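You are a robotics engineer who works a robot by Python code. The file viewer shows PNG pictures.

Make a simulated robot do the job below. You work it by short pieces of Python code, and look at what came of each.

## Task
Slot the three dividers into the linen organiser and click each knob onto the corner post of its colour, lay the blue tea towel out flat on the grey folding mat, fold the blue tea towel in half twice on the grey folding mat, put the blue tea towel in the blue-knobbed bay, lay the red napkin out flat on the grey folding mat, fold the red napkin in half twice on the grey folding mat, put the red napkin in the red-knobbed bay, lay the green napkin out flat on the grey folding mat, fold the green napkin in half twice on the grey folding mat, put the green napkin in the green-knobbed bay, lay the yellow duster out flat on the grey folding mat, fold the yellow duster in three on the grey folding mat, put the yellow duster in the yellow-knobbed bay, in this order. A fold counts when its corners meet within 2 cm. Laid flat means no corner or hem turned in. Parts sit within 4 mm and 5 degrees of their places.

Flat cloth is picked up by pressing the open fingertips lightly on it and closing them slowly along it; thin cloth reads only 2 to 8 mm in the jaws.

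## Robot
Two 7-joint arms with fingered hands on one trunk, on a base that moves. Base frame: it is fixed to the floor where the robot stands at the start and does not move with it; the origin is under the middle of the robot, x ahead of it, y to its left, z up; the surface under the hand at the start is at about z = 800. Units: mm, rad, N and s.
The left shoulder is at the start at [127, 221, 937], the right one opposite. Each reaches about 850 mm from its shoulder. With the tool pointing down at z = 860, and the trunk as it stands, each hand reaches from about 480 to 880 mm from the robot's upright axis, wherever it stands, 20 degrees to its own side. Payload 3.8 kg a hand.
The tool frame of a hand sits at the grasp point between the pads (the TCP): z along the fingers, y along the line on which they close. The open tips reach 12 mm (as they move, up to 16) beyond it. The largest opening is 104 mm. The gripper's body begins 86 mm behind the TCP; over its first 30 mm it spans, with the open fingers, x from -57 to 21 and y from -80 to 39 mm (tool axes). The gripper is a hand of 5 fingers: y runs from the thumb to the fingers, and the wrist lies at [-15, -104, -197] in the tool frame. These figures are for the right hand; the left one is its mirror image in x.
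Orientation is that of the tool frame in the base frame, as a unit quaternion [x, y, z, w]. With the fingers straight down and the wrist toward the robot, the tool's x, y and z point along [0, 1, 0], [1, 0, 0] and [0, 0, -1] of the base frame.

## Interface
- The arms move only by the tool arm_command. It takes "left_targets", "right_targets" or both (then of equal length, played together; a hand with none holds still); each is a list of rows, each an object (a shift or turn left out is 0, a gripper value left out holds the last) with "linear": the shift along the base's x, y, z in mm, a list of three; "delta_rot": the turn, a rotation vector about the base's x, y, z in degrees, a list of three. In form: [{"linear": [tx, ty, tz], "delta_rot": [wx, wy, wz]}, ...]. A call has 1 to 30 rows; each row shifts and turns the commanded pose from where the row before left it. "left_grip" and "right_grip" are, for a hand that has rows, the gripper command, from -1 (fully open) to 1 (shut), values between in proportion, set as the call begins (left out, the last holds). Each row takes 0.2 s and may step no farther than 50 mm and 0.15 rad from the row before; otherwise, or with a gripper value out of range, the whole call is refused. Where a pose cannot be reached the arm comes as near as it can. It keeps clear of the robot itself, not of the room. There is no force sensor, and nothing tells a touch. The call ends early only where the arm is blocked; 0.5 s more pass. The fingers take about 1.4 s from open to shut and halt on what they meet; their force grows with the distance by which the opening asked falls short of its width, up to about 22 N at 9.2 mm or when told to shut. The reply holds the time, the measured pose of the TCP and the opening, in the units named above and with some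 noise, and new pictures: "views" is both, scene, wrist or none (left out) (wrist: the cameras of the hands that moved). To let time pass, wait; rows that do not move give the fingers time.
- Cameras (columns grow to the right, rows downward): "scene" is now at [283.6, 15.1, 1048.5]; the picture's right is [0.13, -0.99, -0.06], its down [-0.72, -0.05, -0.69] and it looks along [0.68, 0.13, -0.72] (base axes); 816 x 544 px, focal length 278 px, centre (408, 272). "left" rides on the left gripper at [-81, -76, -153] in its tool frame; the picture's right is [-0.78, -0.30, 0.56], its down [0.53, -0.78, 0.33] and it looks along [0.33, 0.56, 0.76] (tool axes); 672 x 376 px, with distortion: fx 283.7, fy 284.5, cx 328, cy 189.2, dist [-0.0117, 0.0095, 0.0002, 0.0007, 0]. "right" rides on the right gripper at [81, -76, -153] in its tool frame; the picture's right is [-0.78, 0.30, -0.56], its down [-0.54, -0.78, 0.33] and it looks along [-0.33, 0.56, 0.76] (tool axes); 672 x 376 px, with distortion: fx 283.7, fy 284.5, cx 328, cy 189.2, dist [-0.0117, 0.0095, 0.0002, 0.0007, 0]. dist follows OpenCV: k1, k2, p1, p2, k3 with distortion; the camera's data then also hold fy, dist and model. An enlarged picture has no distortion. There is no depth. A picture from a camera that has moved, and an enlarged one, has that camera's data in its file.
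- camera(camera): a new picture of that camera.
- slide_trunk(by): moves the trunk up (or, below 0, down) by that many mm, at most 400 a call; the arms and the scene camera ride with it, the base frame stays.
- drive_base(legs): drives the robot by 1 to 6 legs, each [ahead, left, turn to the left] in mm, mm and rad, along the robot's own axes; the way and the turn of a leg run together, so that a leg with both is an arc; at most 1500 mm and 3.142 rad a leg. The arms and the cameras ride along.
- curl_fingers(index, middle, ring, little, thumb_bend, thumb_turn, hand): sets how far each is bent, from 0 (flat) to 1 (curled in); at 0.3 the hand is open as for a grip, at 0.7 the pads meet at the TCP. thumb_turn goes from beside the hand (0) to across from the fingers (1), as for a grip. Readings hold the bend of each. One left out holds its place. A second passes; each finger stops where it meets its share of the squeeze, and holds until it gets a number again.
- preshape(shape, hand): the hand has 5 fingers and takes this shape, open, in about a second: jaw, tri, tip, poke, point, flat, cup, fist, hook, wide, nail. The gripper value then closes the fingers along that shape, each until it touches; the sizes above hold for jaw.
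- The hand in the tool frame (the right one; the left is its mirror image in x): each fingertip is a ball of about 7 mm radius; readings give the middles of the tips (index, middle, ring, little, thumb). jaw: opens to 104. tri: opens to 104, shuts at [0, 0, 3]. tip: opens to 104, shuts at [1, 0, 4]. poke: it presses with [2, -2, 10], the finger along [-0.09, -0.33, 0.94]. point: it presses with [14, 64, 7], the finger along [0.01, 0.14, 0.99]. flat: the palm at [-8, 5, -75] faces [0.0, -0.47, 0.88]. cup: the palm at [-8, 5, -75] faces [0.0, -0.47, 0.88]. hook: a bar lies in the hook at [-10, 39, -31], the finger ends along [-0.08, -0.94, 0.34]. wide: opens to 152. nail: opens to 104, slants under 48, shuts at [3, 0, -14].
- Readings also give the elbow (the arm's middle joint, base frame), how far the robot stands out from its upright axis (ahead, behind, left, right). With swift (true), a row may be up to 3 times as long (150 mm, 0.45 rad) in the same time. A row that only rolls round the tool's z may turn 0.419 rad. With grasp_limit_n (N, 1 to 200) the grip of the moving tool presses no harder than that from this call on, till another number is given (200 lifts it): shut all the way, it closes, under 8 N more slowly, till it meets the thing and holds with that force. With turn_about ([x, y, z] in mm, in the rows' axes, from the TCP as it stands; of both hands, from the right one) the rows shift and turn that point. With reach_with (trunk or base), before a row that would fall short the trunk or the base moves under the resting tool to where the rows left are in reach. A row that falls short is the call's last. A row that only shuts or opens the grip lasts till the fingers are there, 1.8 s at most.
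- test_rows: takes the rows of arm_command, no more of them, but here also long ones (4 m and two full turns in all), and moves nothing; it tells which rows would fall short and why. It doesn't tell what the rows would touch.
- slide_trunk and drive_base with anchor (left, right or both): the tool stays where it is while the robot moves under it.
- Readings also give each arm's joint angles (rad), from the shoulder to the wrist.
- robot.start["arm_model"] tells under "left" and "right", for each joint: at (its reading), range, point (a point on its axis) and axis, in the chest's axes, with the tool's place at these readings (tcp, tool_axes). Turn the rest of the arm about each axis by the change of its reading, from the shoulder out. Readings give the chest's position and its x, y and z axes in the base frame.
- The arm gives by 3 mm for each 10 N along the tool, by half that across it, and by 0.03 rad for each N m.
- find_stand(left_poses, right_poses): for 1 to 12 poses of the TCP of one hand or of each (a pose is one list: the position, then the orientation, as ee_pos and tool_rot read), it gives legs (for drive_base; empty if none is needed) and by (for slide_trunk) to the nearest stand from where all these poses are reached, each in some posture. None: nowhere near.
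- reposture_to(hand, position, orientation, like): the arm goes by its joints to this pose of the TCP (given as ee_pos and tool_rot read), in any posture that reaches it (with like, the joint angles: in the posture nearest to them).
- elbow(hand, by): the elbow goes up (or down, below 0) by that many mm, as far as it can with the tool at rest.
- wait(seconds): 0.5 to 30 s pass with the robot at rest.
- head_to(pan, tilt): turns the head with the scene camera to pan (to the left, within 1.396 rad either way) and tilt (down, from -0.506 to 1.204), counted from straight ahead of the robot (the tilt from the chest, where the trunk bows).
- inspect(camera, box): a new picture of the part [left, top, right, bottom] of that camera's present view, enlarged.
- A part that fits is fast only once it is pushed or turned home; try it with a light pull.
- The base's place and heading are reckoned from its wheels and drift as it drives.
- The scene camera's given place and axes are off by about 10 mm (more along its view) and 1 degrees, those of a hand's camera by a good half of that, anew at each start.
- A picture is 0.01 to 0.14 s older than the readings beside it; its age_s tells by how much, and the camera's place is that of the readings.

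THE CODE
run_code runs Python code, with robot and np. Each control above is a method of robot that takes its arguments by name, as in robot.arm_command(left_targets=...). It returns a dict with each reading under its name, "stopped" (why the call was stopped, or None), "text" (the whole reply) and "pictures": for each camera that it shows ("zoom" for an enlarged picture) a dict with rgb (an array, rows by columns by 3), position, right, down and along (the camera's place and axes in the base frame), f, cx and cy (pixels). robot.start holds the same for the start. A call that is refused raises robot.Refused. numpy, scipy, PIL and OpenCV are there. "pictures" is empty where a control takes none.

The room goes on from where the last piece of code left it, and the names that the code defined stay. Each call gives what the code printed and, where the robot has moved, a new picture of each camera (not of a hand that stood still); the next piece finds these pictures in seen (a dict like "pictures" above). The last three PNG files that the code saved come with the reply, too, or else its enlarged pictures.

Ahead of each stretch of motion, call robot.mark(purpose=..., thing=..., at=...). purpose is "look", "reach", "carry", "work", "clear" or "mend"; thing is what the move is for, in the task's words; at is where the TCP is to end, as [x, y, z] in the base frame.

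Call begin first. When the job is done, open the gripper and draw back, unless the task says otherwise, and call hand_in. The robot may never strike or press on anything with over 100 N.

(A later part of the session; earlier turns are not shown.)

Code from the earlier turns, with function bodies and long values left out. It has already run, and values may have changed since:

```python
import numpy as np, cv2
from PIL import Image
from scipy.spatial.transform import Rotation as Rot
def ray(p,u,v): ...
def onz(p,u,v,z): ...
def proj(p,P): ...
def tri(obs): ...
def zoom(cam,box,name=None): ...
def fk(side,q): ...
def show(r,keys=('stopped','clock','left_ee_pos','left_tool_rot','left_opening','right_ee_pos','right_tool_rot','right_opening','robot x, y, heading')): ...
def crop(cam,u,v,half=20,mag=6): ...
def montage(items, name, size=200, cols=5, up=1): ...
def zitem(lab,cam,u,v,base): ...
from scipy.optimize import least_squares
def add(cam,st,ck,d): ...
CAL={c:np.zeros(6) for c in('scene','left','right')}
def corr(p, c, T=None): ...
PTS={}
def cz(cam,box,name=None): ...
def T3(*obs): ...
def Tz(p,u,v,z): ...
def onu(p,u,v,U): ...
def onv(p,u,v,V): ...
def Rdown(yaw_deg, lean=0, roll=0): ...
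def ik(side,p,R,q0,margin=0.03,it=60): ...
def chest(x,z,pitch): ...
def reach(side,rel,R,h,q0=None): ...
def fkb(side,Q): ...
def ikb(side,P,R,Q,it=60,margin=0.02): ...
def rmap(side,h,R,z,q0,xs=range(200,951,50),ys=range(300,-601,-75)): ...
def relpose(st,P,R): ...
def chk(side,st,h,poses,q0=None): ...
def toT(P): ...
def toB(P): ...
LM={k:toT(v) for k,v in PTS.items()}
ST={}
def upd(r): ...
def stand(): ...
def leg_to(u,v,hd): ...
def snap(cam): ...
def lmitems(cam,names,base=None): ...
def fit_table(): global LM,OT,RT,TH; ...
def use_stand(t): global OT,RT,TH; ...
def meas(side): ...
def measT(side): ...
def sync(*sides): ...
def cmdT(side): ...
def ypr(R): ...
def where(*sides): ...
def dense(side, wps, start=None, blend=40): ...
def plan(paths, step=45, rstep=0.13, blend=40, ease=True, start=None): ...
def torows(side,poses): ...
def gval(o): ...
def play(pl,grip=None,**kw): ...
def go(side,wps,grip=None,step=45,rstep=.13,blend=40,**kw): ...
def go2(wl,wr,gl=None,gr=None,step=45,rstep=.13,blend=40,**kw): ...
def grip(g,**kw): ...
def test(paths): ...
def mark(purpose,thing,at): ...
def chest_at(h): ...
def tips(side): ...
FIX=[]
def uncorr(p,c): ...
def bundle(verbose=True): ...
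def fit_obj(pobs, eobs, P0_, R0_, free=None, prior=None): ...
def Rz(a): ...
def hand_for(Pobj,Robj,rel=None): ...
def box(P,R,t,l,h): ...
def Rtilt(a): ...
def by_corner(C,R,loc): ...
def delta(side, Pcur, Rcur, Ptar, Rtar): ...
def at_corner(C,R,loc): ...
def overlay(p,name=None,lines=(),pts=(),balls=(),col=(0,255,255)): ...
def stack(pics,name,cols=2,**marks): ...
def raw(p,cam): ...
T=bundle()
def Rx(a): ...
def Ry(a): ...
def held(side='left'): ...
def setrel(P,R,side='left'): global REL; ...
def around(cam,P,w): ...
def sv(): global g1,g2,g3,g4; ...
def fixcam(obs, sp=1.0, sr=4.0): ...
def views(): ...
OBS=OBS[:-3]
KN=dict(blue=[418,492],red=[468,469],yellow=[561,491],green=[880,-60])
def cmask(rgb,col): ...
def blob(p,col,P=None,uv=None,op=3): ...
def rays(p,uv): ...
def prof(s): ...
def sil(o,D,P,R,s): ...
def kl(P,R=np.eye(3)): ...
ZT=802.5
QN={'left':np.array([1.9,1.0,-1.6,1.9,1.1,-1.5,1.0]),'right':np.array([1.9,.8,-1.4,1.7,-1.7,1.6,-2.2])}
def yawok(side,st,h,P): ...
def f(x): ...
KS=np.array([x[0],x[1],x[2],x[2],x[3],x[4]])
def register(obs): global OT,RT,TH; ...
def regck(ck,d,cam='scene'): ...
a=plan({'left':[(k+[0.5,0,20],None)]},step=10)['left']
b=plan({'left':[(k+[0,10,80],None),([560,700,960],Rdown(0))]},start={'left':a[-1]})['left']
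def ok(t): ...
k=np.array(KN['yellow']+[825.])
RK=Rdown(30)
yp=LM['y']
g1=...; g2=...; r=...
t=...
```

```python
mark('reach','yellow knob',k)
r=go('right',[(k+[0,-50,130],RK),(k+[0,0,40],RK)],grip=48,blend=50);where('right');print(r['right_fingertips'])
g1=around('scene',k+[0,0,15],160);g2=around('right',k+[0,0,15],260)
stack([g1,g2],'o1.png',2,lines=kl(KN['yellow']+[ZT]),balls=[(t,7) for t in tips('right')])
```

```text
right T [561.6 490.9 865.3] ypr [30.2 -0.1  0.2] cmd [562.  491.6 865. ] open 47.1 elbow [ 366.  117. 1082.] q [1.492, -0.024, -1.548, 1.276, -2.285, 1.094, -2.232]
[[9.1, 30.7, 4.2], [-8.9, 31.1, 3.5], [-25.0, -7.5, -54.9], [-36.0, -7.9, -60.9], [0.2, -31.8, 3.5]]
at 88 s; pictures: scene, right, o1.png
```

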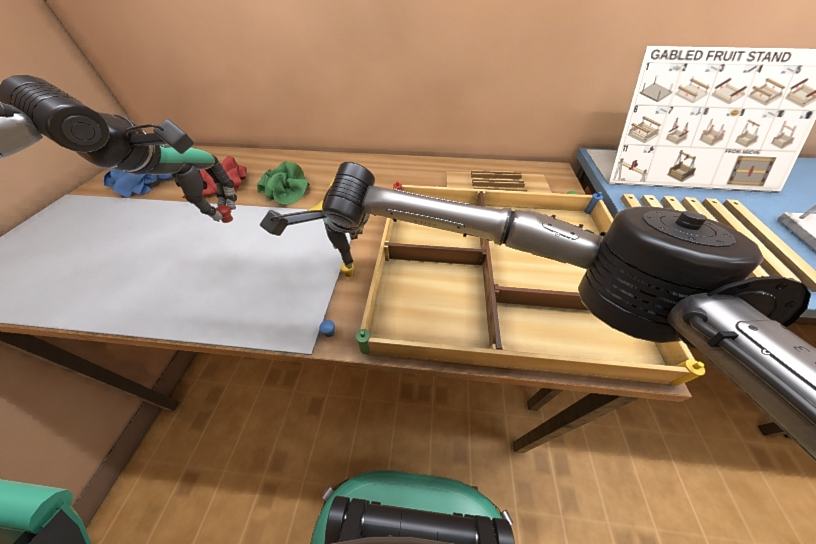

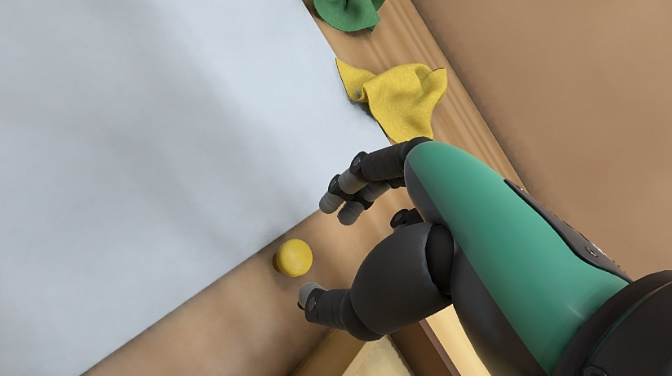

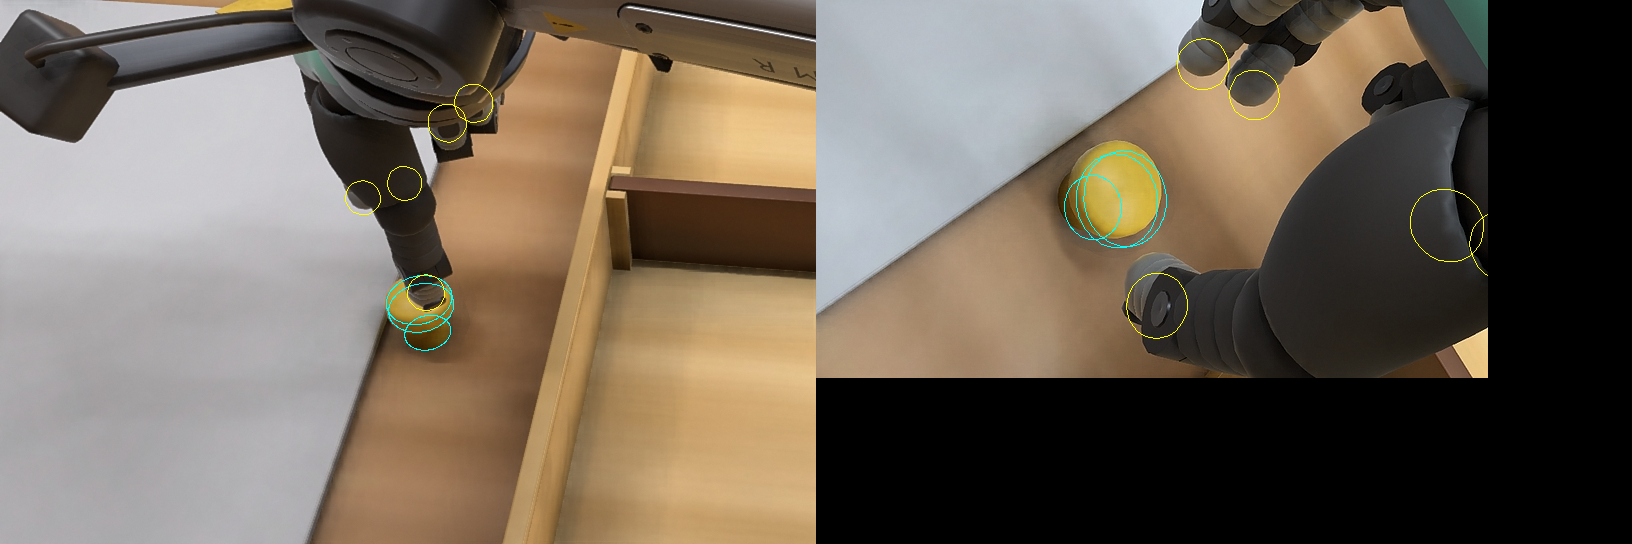

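```python
tp=tips('right');rp=raw(g2,'right')
for P,uv in((tp[0],(386,52)),(tp[1],(436,82)),(tp[4],(341,286)),(toB(KN['yellow']+[827]),(306,189))): FIX.append(('right',rp,*uv,P,.7))
def refit(cam):
    def f(c):
        out=[]
        for cm,st,n,p,u,v in OBS:
            if cm==cam:
                q=corr(p,c,T[st]);out+=list((proj(q,PTS[n])[0]-[u,v])/p['f']*((PTS[n]-q['position'])@q['along'])/1.2)
        for cm,p,u,v,P,sg in FIX:
            if cm==cam:
                q=corr(p,c);out+=list((proj(q,P)[0]-[u,v])/p['f']*((P-q['position'])@q['along'])/sg)
        return np.array(out)
    so=least_squares(f,CAL[cam],loss='soft_l1');print(CAL[cam],'->',so.x,so.fun[-8:].round(1),np.sqrt((so.fun**2).mean()));CAL[cam]=so.x
refit('right')
r=go('right',[(k+[0.3,0.3,0],RK)],step=16);where('right')
r=grip({'right':0});print(r['right_opening'],r['right_fingertips'])
mark('carry','yellow knob',yp+[0,0,30])
a=plan({'right':[(k+[0,0,20],None)]},step=10)['right']
b=plan({'right':[(k+[0,0,105],RK),([570,150,930],Rdown(0)),([520,-70,925],Rdown(0)),(yp+[0,0,50],Rdown(0)),(yp+[0,0,33],None)]},start={'right':a[-1]},blend=60)['right']
r=play({'right':a+b});where('right');print(r['right_fingertips'],r['left_opening'])
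g1=around('scene',yp+[0,0,15],90);g2=around('right',yp+[0,0,20],130)
stack([g1,g2],'o1.png',2,pts=[yp])
```

```text
[-0.39 -6.98  1.96 -3.98  9.18  6.31] -> [ 0.07 -2.76  2.71  1.41  8.26  9.17] [ 0.1  0.5  0.6  0.8 -0.2  2.2  3.5 -0.9] 0.8498379271664549
right T [562.6 491.4 825.7] ypr [30.2 -0.1  0.2] cmd [562.3 491.9 825. ] open 47.1 elbow [ 358.  121. 1062.] q [1.422, -0.04, -1.576, 1.223, -2.344, 1.035, -2.229]
17.3 [[9.3, 16.2, 4.4], [-10.3, 12.8, 3.4], [-24.6, -6.5, -60.4], [-35.8, -6.8, -65.9], [-0.6, -17.1, 3.0]]
right T [390.4 -95.8 898.7] ypr [ 0.2  0.1 -0.2] cmd [390.2 -93.8 900.7] open 15.8 elbow [ -23. -190. 1186.] q [1.367, 2.053, -1.48, 2.395, -1.953, 0.717, -2.606]
[[8.3, 17.5, 3.9], [-10.3, 12.8, 3.4], [-25.4, -3.8, -66.4], [-36.9, -4.5, -71.8], [0.9, -17.4, 3.3]] 17.7
at 96 s; pictures: scene, right, o1.png
```

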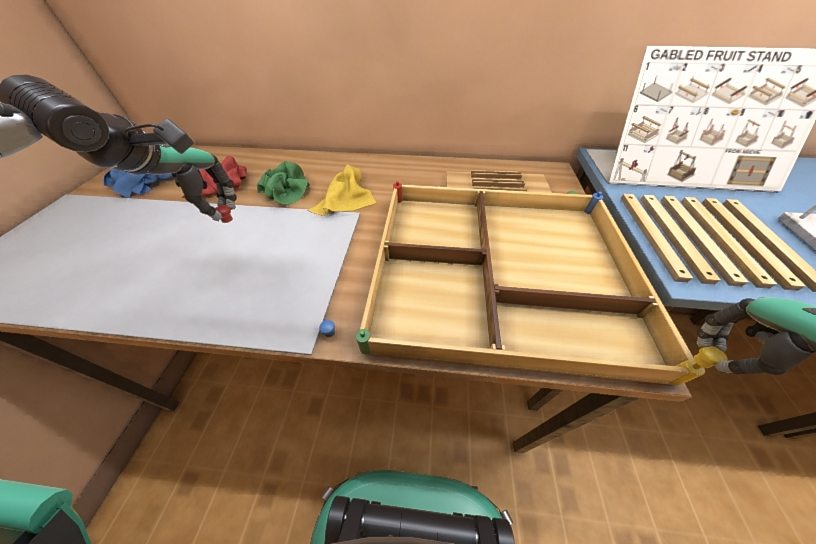

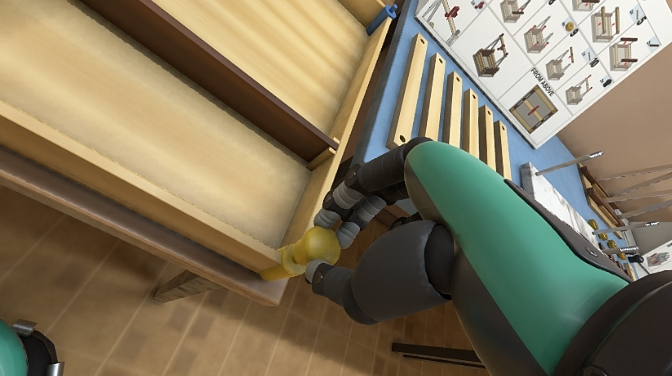

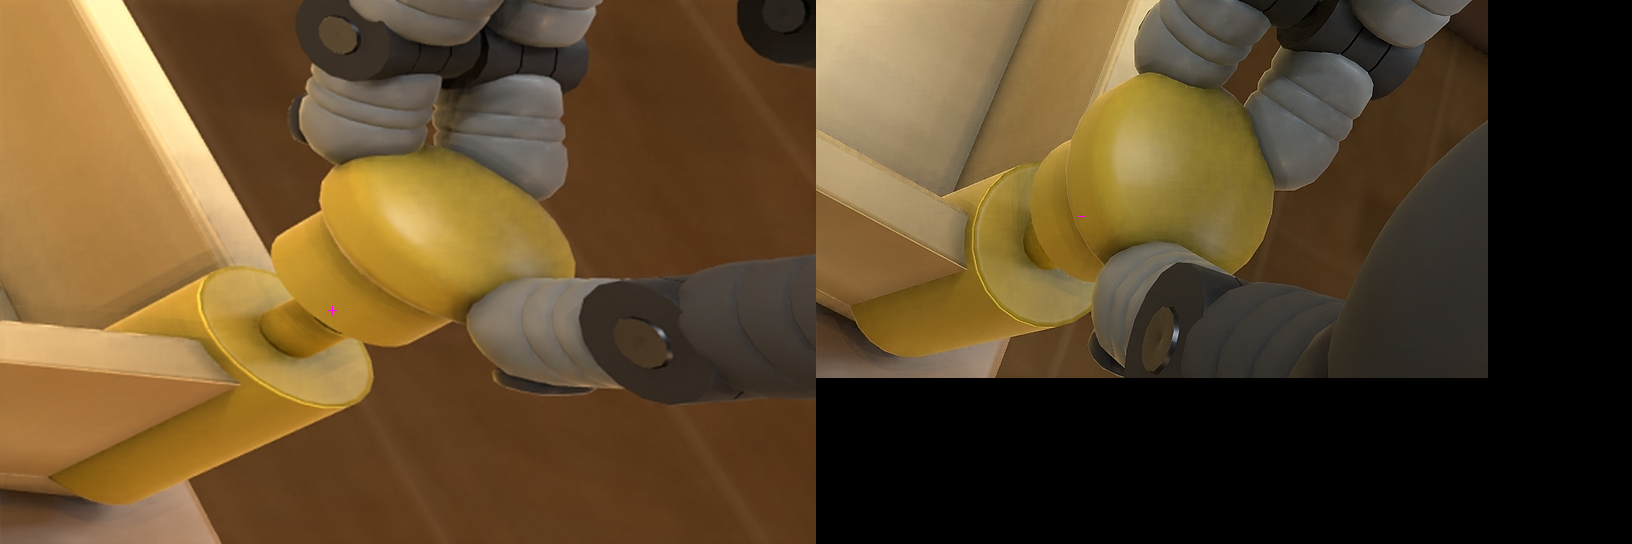

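```python
def circ(p,uv,z):
    P=np.array([Tz(p,u,v,z) for u,v in uv])[:,:2];A_=np.c_[2*P,np.ones(len(P))];x=np.linalg.lstsq(A_,(P**2).sum(1),rcond=None)[0]
    c0=x[:2];so=least_squares(lambda c:np.linalg.norm(P-c,axis=1)-11.9,c0);return so.x,np.sqrt(x[2]+c0@c0)
def knobfit(side,vs,post,zoff=22.7):
    # vs: (pic, knob outline, post-top outline)
    ph,Rh=measT(side);RR=[]
    for p,ko,po in vs:
        o,D=rays(p,ko)
        if po:
            c,rad=circ(p,po,858);print(' post seen',c,'r',rad.round(1));o=o+np.r_[post[:2]-c,0]
        RR.append((o,D))
    P0_=ph+Rh@[0,0,zoff]
    def f(x):
        R=Rot.from_rotvec([x[3]/57.3,x[4]/57.3,0]).as_matrix()
        return np.concatenate([sil(o,D,x[:3],R,KS)/.2 for o,D in RR]+[(x[:3]-P0_)/[3,3,1.0],x[3:]/5])
    so=least_squares(f,np.r_[P0_,0,0],loss='soft_l1');x=so.x;R=Rot.from_rotvec([x[3]/57.3,x[4]/57.3,0]).as_matrix()
    print('knob base',x[:3],'minus pin',x[:3]-post,'tilt x,y',x[3:],'rms',(np.sqrt((so.fun[:-5]**2).mean())*.2).round(2),'in hand',Rh.T@(x[:3]-ph))
    return x[:3],R
Pk,Rk=knobfit('right',[(g1,[(272,250),(280,280),(305,312),(340,337),(385,347),(410,343),(295,222),(430,332),(319,200),(328,172),(480,170),(530,203),(565,240),(575,268)],[(198,292),(203,275),(225,267),(255,268),(372,368),(365,392),(340,406),(300,402),(250,372),(213,330)]),
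(g2,[(215,205),(221,170),(235,150),(220,240),(240,267),(272,281),(251,160),(262,115),(290,87),(320,76),(458,195),(450,235),(428,266),(440,125)],[(157,235),(165,195),(190,172),(215,164),(165,280),(190,312),(225,326),(255,321),(275,308)])],yp)
stack([g1,g2],'o1.png',2,pts=[yp],lines=kl(Pk,Rk))
```

```text
post seen [389.97 -93.45] r 11.9
 post seen [388.25 -94.33] r 11.7
knob base [391.55 -91.96 874.13] minus pin [1.32 1.84 6.45] tilt x,y [-1.57  0.19] rms 0.52 in hand [ 3.89  1.09 24.55]
at 96 s; pictures: o1.png
```

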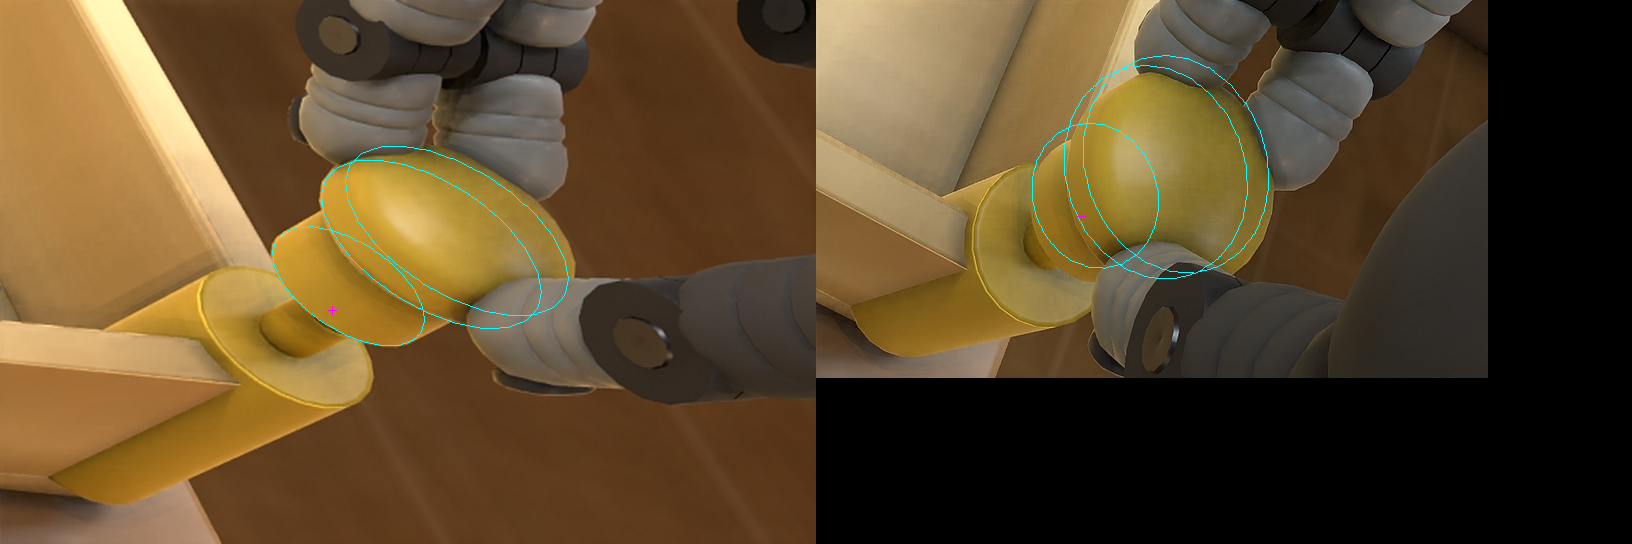

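```python
mark('work','yellow knob',yp+[0,0,13])
p,R=cmdT('right')
r=go('right',[(p+[-1.4,-1.3,-2],None),(p+[-1.4,-1.3,-11],None)],step=3,blend=0);where('right')
g1=around('scene',yp+[0,0,10],90);g2=around('right',yp+[0,0,10],130)
stack([g1,g2],'o1.png',2,lines=kl([yp[0],yp[1],863]))
```

```text
right T [388.9 -96.6 888.7] ypr [ 0.2 -0.  -0.4] cmd [388.8 -95.1 889.7] open 15.9 elbow [ -19. -193. 1185.] q [1.353, 2.046, -1.504, 2.388, -1.991, 0.691, -2.585]
at 98 s; pictures: scene, right, o1.png
```

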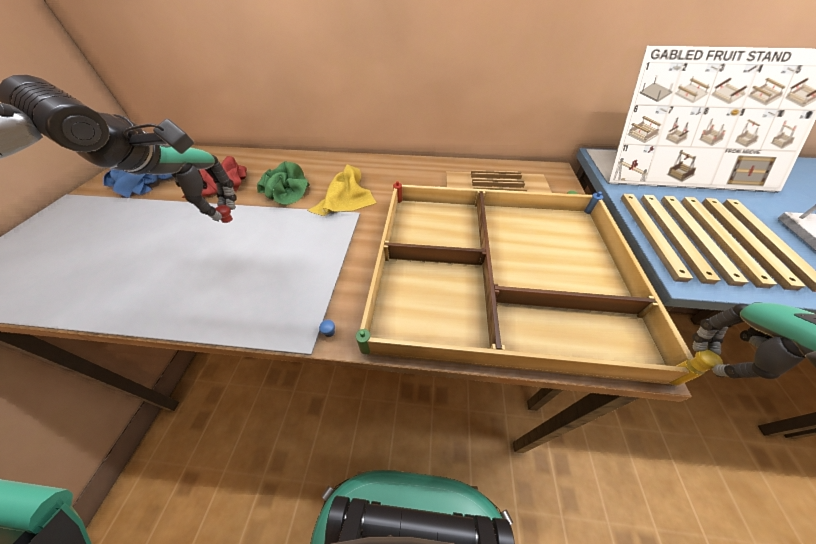

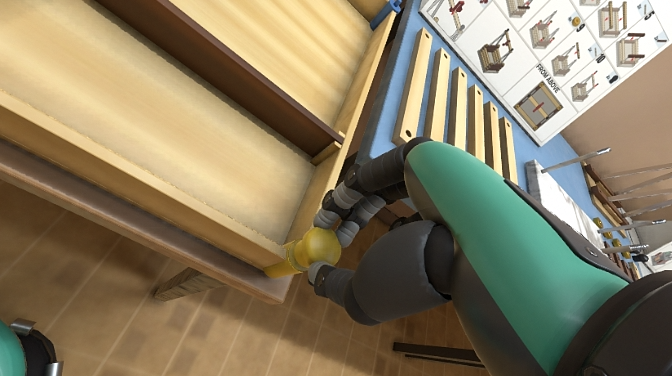

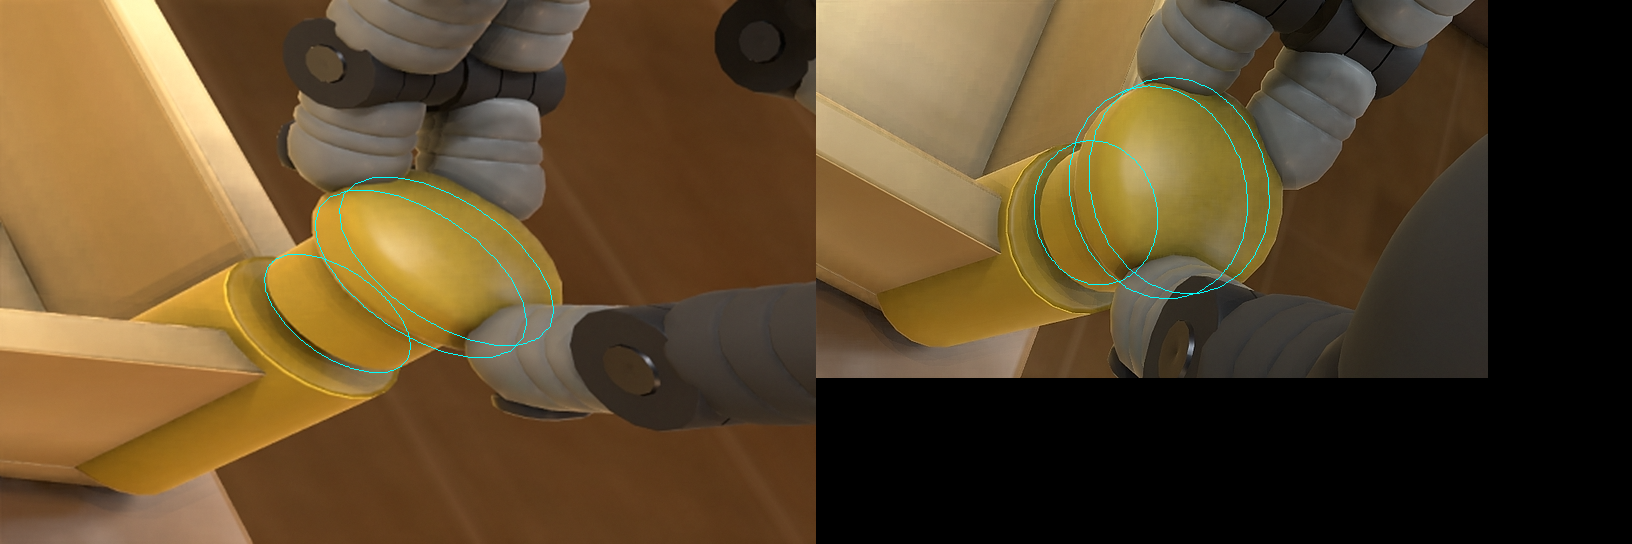

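```python
p,R=cmdT('right')
r=go('right',[(p+[0,0,-14],None)],step=3,blend=0);where('right')
g1=around('scene',yp+[0,0,10],90)
r=go('right',[(p+[0,0,-2],None)],step=4,blend=0);where('right')
g2=around('scene',yp+[0,0,10],90)
stack([g1,g2],'o1.png',2,lines=kl([yp[0],yp[1],858]))
```

```text
right T [388.9 -96.7 882.1] ypr [ 0.1  0.6 -0.4] cmd [388.8 -95.1 875.7] open 16.2 elbow [ -17. -194. 1186.] q [1.342, 2.035, -1.527, 2.381, -2.039, 0.665, -2.557]
right T [388.6 -96.  886.8] ypr [ 0.2 -0.  -0.4] cmd [388.8 -95.1 887.7] open 15.9 elbow [ -17. -193. 1180.] q [1.377, 2.039, -1.536, 2.386, -2.009, 0.696, -2.583]
at 101 s; pictures: scene, o1.png
```

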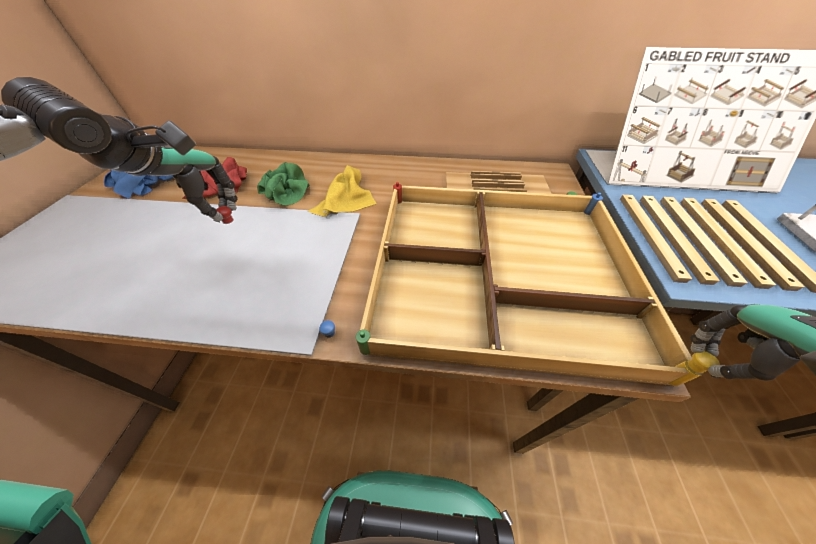

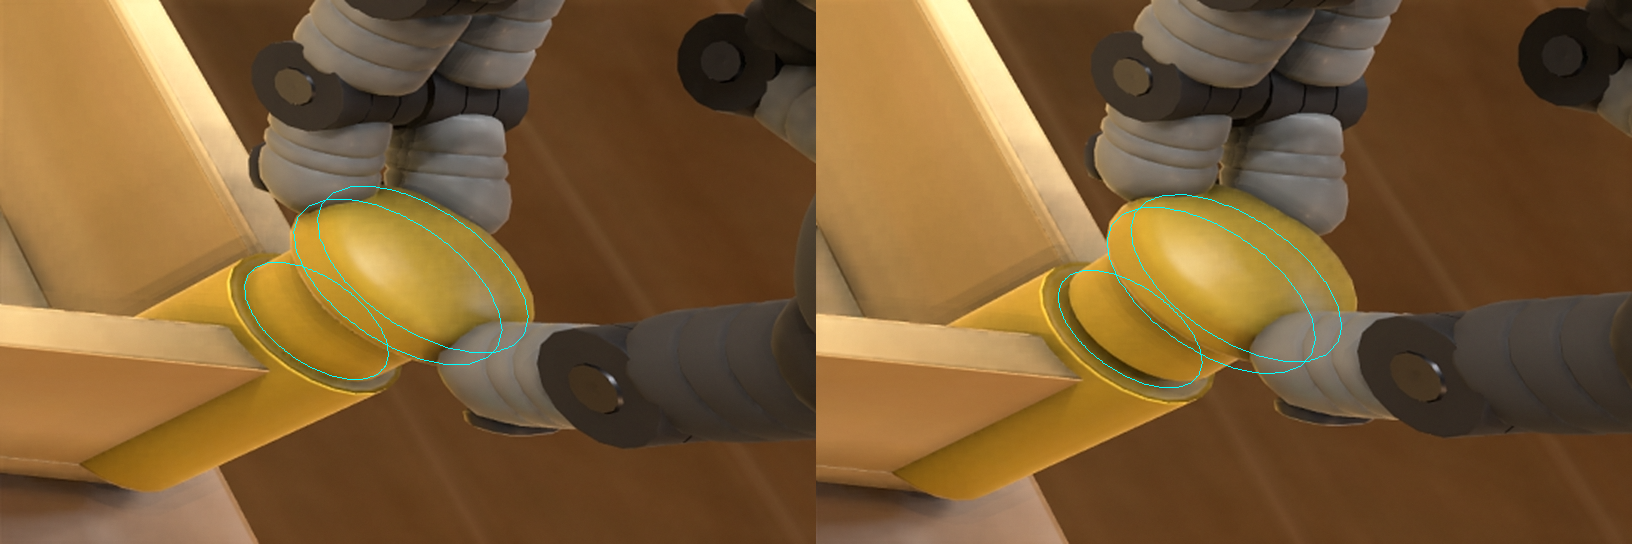

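```python
p0=np.array([388.8,-95.1,0])
def zz(side,z,base,step=3,hold=0):
    a=plan({side:[(base+[0,0,z],None)]},step=step,ease=False)[side];r=play({side:a+[a[-1]]*hold});m,R=measT(side);print('cmd',round(z,1),'meas',m.round(1),'dev',round(m[2]-z,1),ypr(R).round(1),ST[side+'_opening'],ST[side+'_fingertips'][4]);return r
zz('right',897,p0,5)
zz('right',884,p0,3);g0=around('scene',yp+[0,0,10],60)
zz('right',873,p0,2,hold=4);g1=around('scene',yp+[0,0,10],60)
stack([g0,g1],'o1.png',2,lines=kl([yp[0],yp[1],858]))
```

```text
cmd 897 meas [389.4 -94.9 896.6] dev -0.4 [ 0.2  0.  -0.2] 15.9 [2.4, -15.9, 2.9]
cmd 884 meas [389.9 -93.8 891.2] dev 7.2 [ 0.3  0.5 -0.5] 16.4 [1.2, -17.3, 3.2]
cmd 873 meas [391.  -96.6 880.1] dev 7.1 [ 0.2  0.5 -0.5] 17.6 [-0.8, -16.7, 2.2]
at 105 s; pictures: scene, right, o1.png
```

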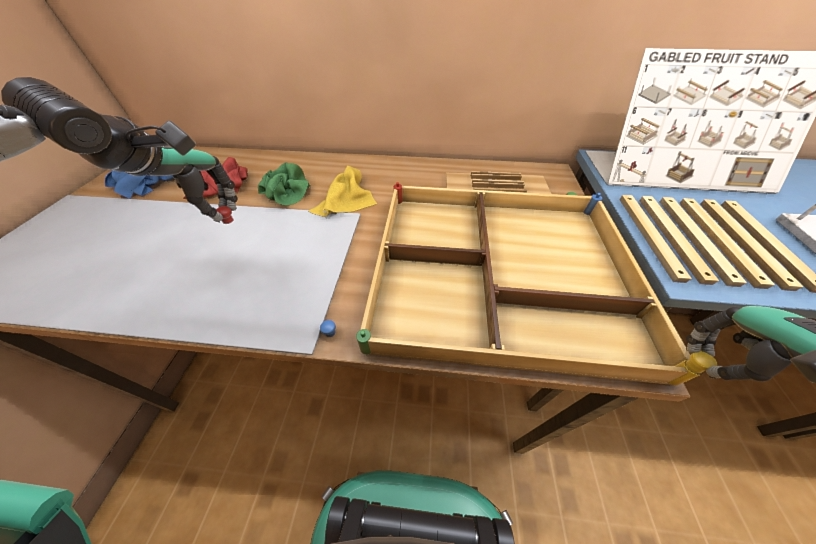

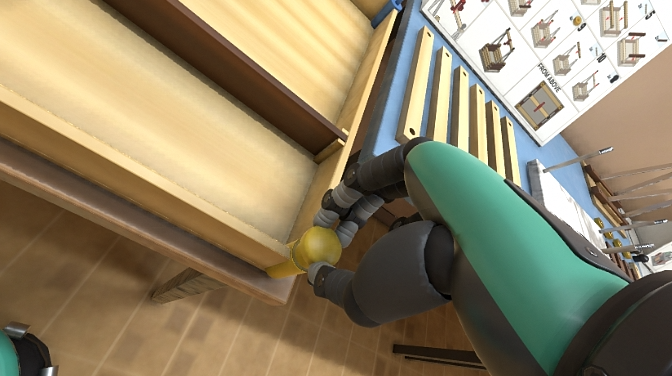

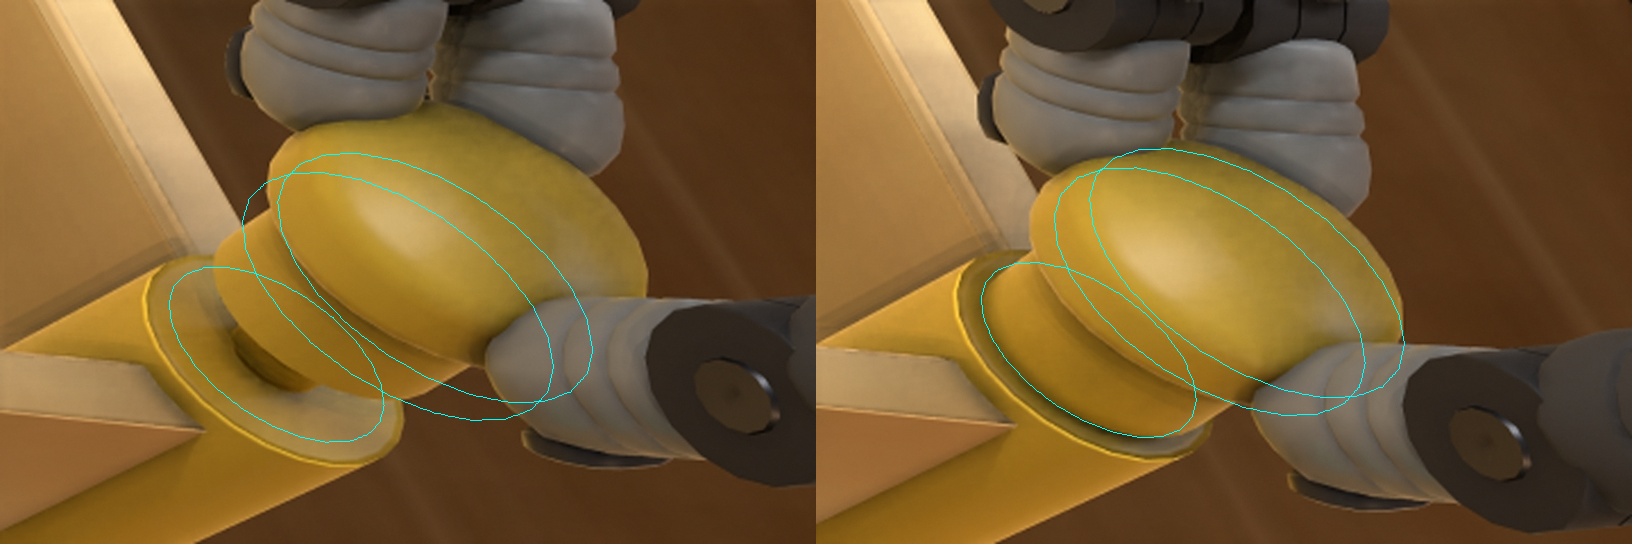

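```python
zz('right',881,p0,4);g0=around('scene',yp+[0,0,10],60)
zz('right',884,p0,3);g1=around('scene',yp+[0,0,10],60)
stack([g0,g1],'o1.png',2,lines=kl([yp[0],yp[1],858]))
```

```text
cmd 881 meas [388.8 -97.1 883.2] dev 2.2 [ 0.2  0.1 -0.2] 16.8 [-0.8, -16.7, 2.2]
cmd 884 meas [390.1 -96.6 883. ] dev -1.0 [ 0.2  0.1 -0.2] 16.5 [-0.9, -15.2, 3.1]
at 107 s; pictures: scene, o1.png
```

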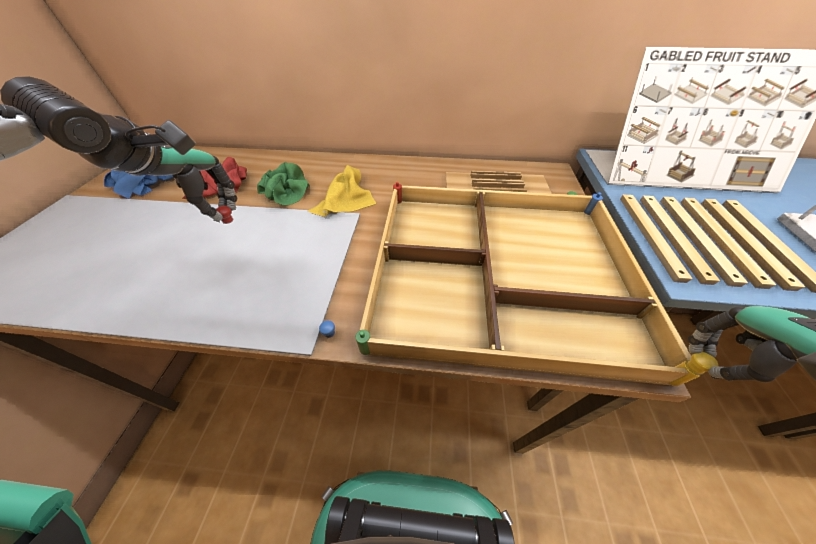

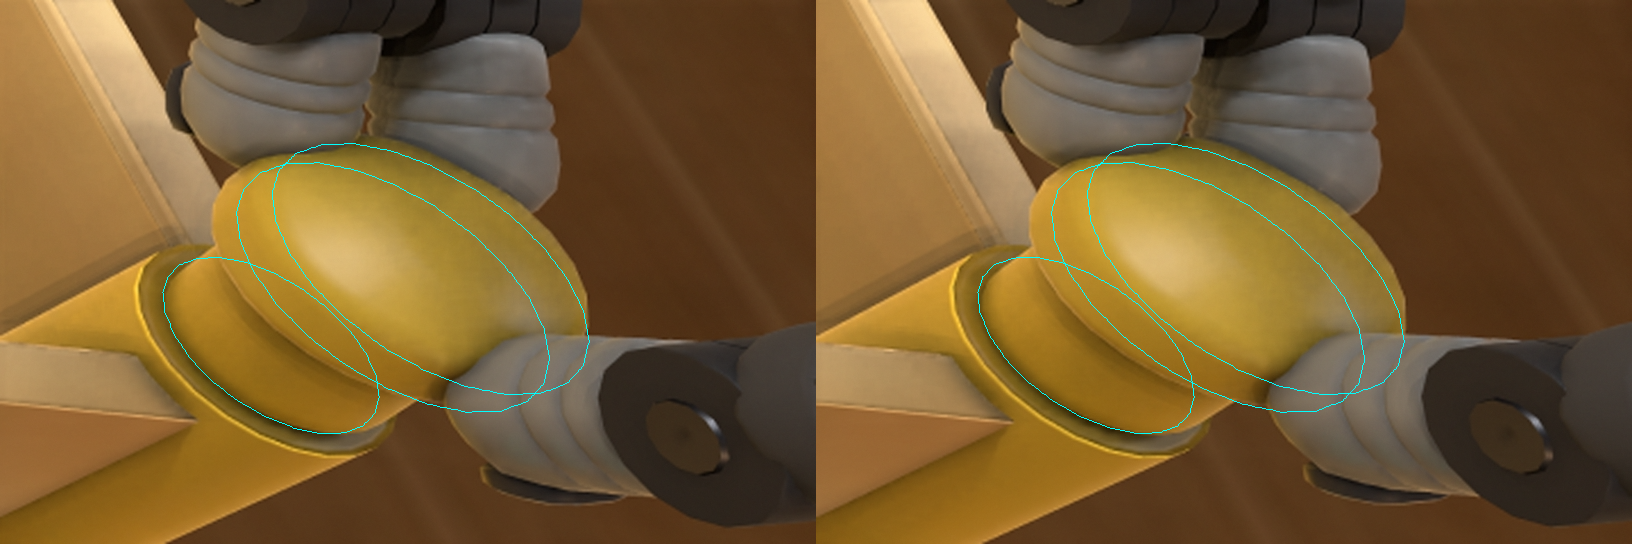

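```python
r=grip({'right':46});g0=around('scene',yp+[0,0,10],60)
p0=np.array([yp[0],yp[1]-.5,0])
r=go('right',[(p0+[0,0,908],None)],step=12)
r=grip({'right':0});print(r['right_fingertips']);where('right')
g1=around('scene',yp+[0,0,20],90)
stack([g0,g1],'o1.png',2,lines=kl([yp[0],yp[1],858]))
```

```text
[[9.0, 2.6, 3.8], [-9.0, 2.9, 3.4], [-24.6, -7.3, -56.5], [-35.7, -8.4, -63.5], [-0.6, -5.2, 2.3]]
right T [390.4 -94.3 908.3] ypr [ 0.2  0.  -0.2] cmd [390.2 -94.3 908. ] open 0.0 elbow [ -24. -191. 1183.] q [1.393, 2.059, -1.471, 2.4, -1.923, 0.745, -2.625]
at 112 s; pictures: scene, right, o1.png
```

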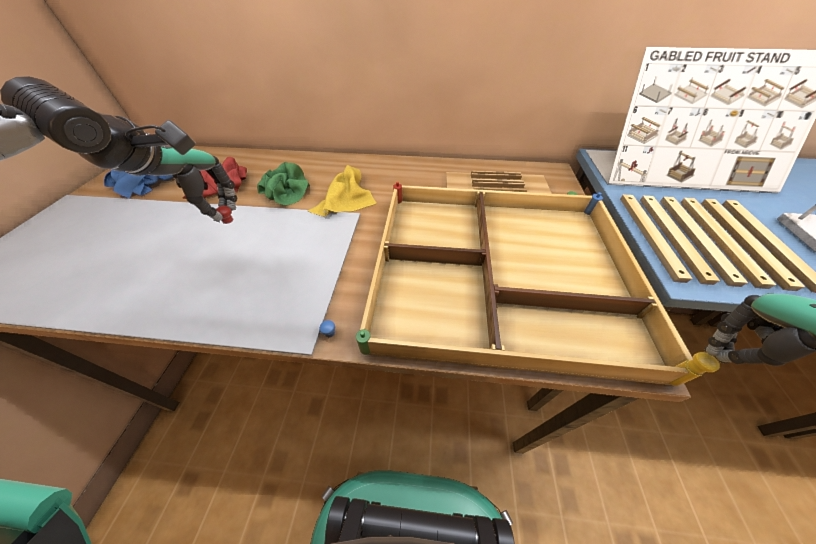

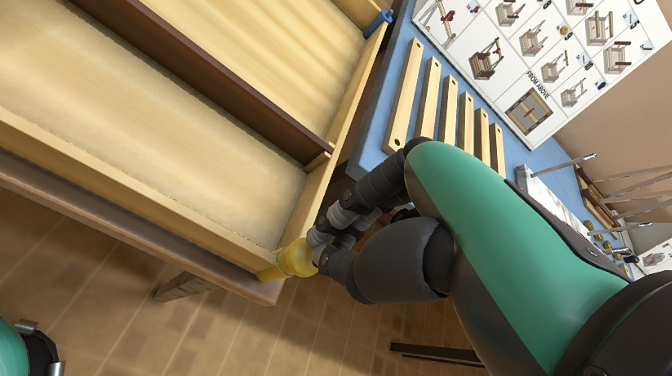

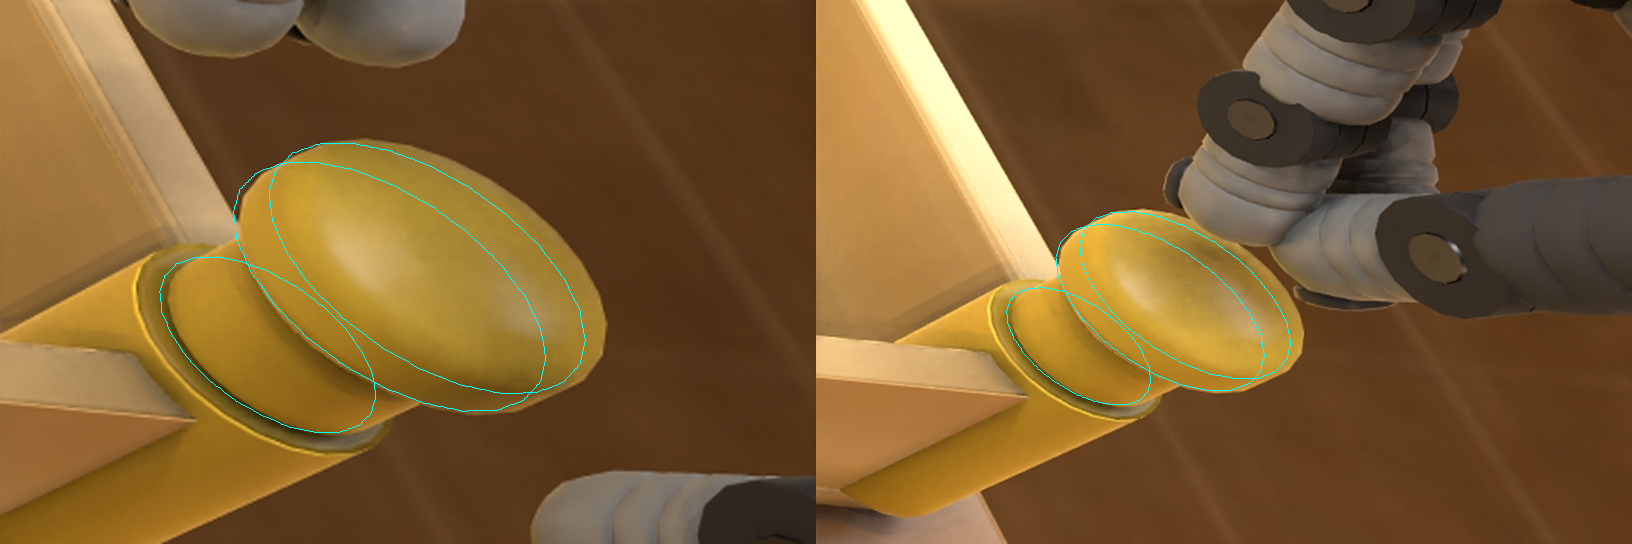

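```python
zz('right',896,p0,6)
zz('right',884,p0,3,hold=2);g0=around('scene',yp+[0,0,10],60);print(ST['right_fingertips'])
zz('right',903,p0,8);g1=around('scene',yp+[0,0,10],60)
stack([g0,g1],'o1.png',2,lines=kl([yp[0],yp[1],858]))
```

```text
cmd 896 meas [390.  -94.7 896.3] dev 0.3 [ 0.2  0.  -0.2] 0.0 [1.2, 1.5, -0.1]
cmd 884 meas [390.  -94.7 893.2] dev 9.2 [ 0.4  0.6 -0.5] 0.0 [0.9, 2.4, -0.5]
[[11.2, -1.1, 3.3], [-7.7, 0.9, 1.4], [-25.4, -4.8, -65.8], [-36.1, -5.2, -71.4], [0.9, 2.4, -0.5]]
cmd 903 meas [390.1 -93.9 903.3] dev 0.3 [ 0.1  0.  -0.3] 0.0 [0.9, 2.4, -0.5]
at 116 s; pictures: scene, right, o1.png
```

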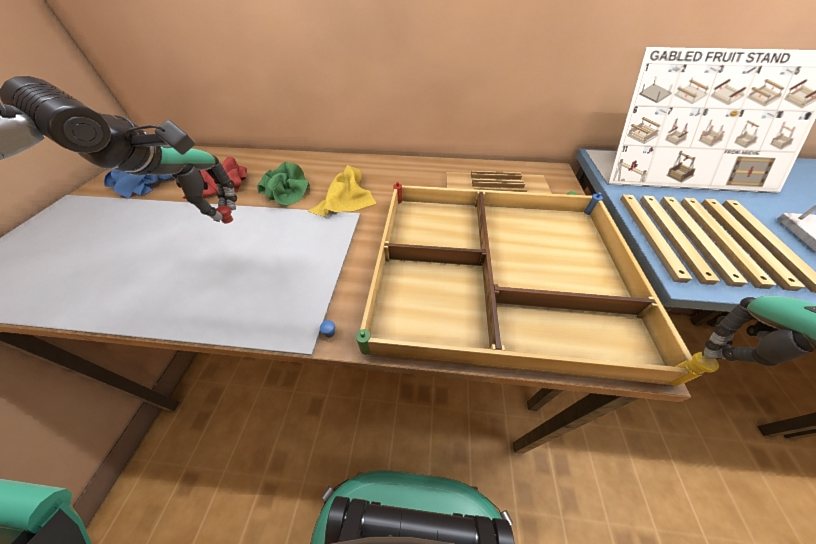

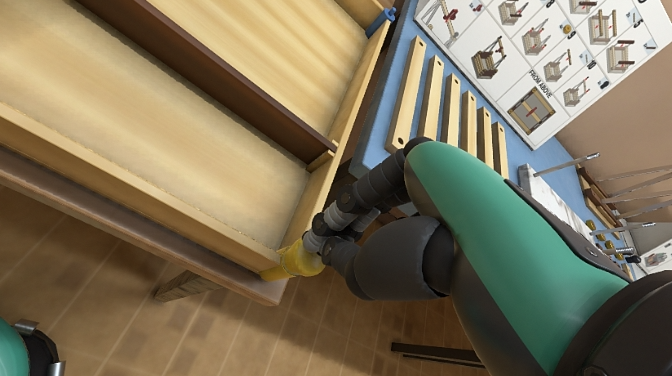

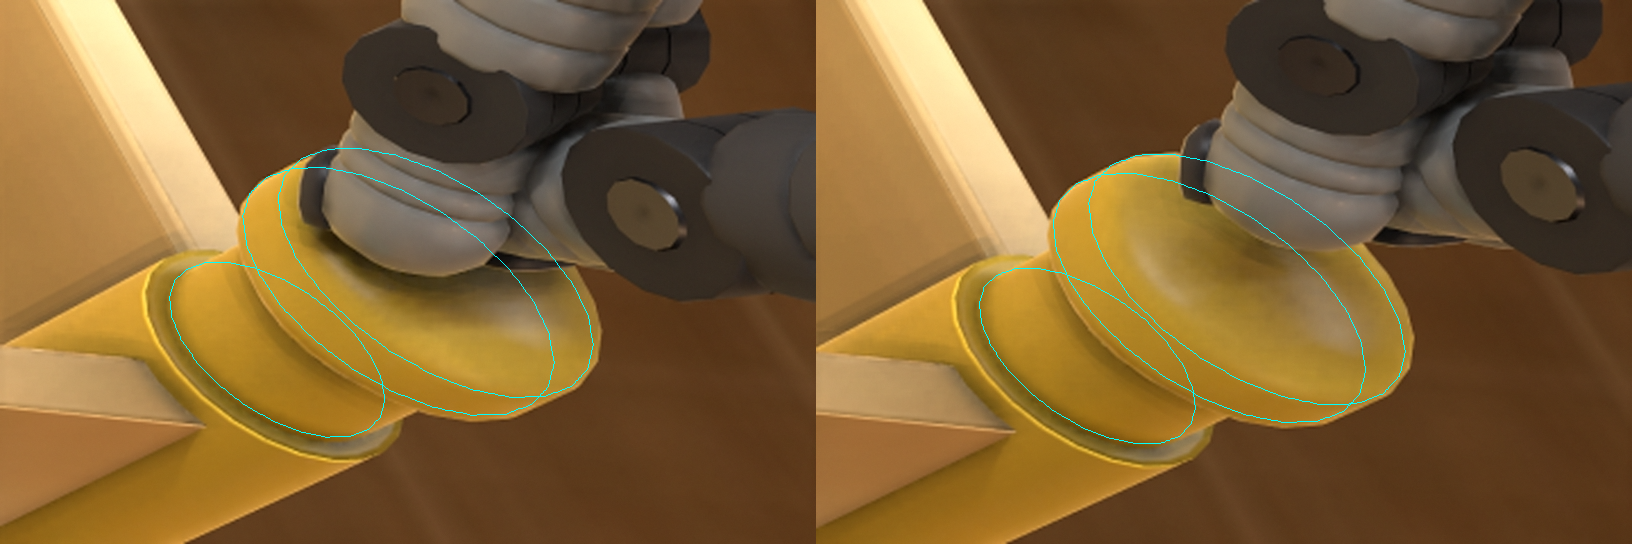

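```python
r=grip({'right':44})
r=go('right',[(p0+[0,0,881],None)],step=12)
r=grip({'right':0},grasp_limit_n=3);print(r['right_opening']);g0=around('scene',yp+[0,0,10],60)
zz('right',885,p0,2);g1=around('scene',yp+[0,0,10],60)
stack([g0,g1],'o1.png',2,lines=kl([yp[0],yp[1],858]))
```

```text
16.8
cmd 885 meas [390.2 -93.7 883.7] dev -1.3 [ 0.1 -0.  -0.3] 16.8 [0.5, -19.6, 3.9]
at 120 s; pictures: scene, right, o1.png
```

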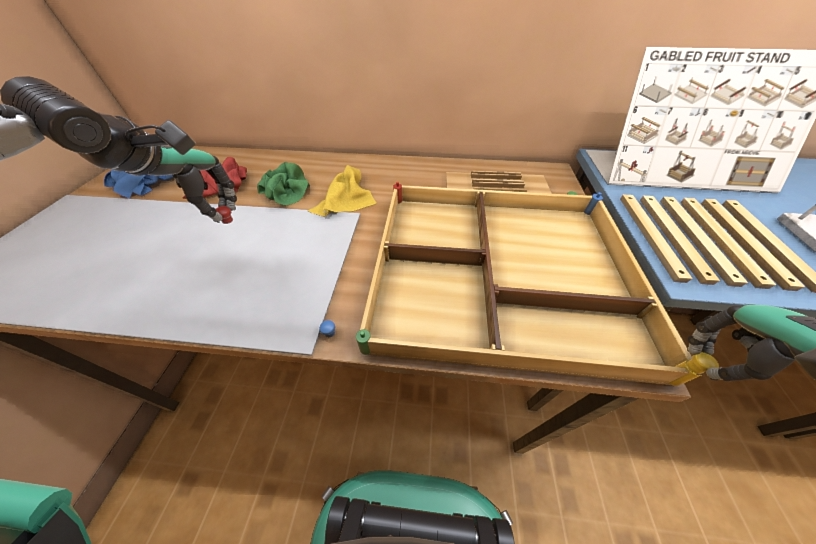

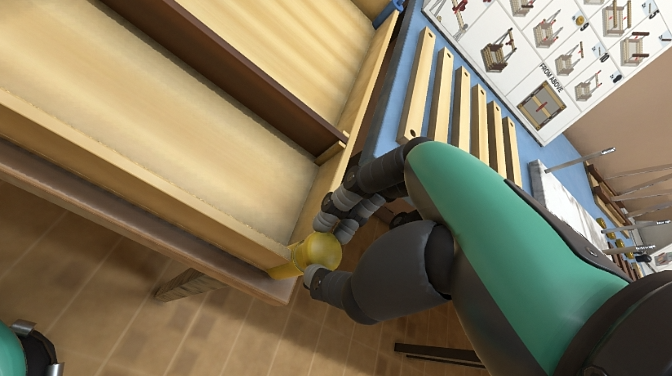

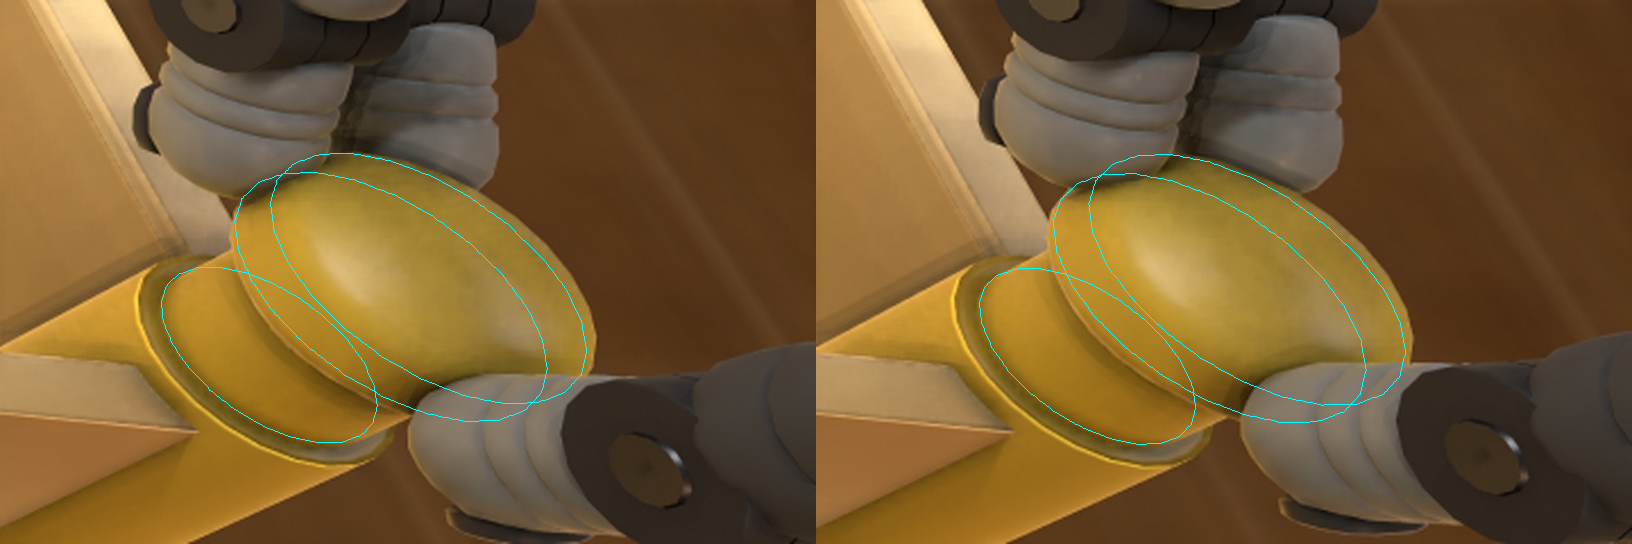

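```python
mark('clear','yellow knob',yp+[0,0,60])
r=grip({'right':46},grasp_limit_n=200)
ps=[around('scene',P,50) for P in(LM['gn'],LM['gf'],LM['gr'],LM['gl'],[514,190,854],[610,202,854])]
ims=[overlay(p).crop((208,122,608,422)) for p in ps];im=Image.new('RGB',(1200,600))
for i,a in enumerate(ims): im.paste(a,((i%3)*400,(i//3)*300))
im.save('o1.png')
g2=around('right',LM['gr'],112);overlay(g2,'o2.png');
```

```text
at 122 s; pictures: scene, right, o1.png, o2.png
```

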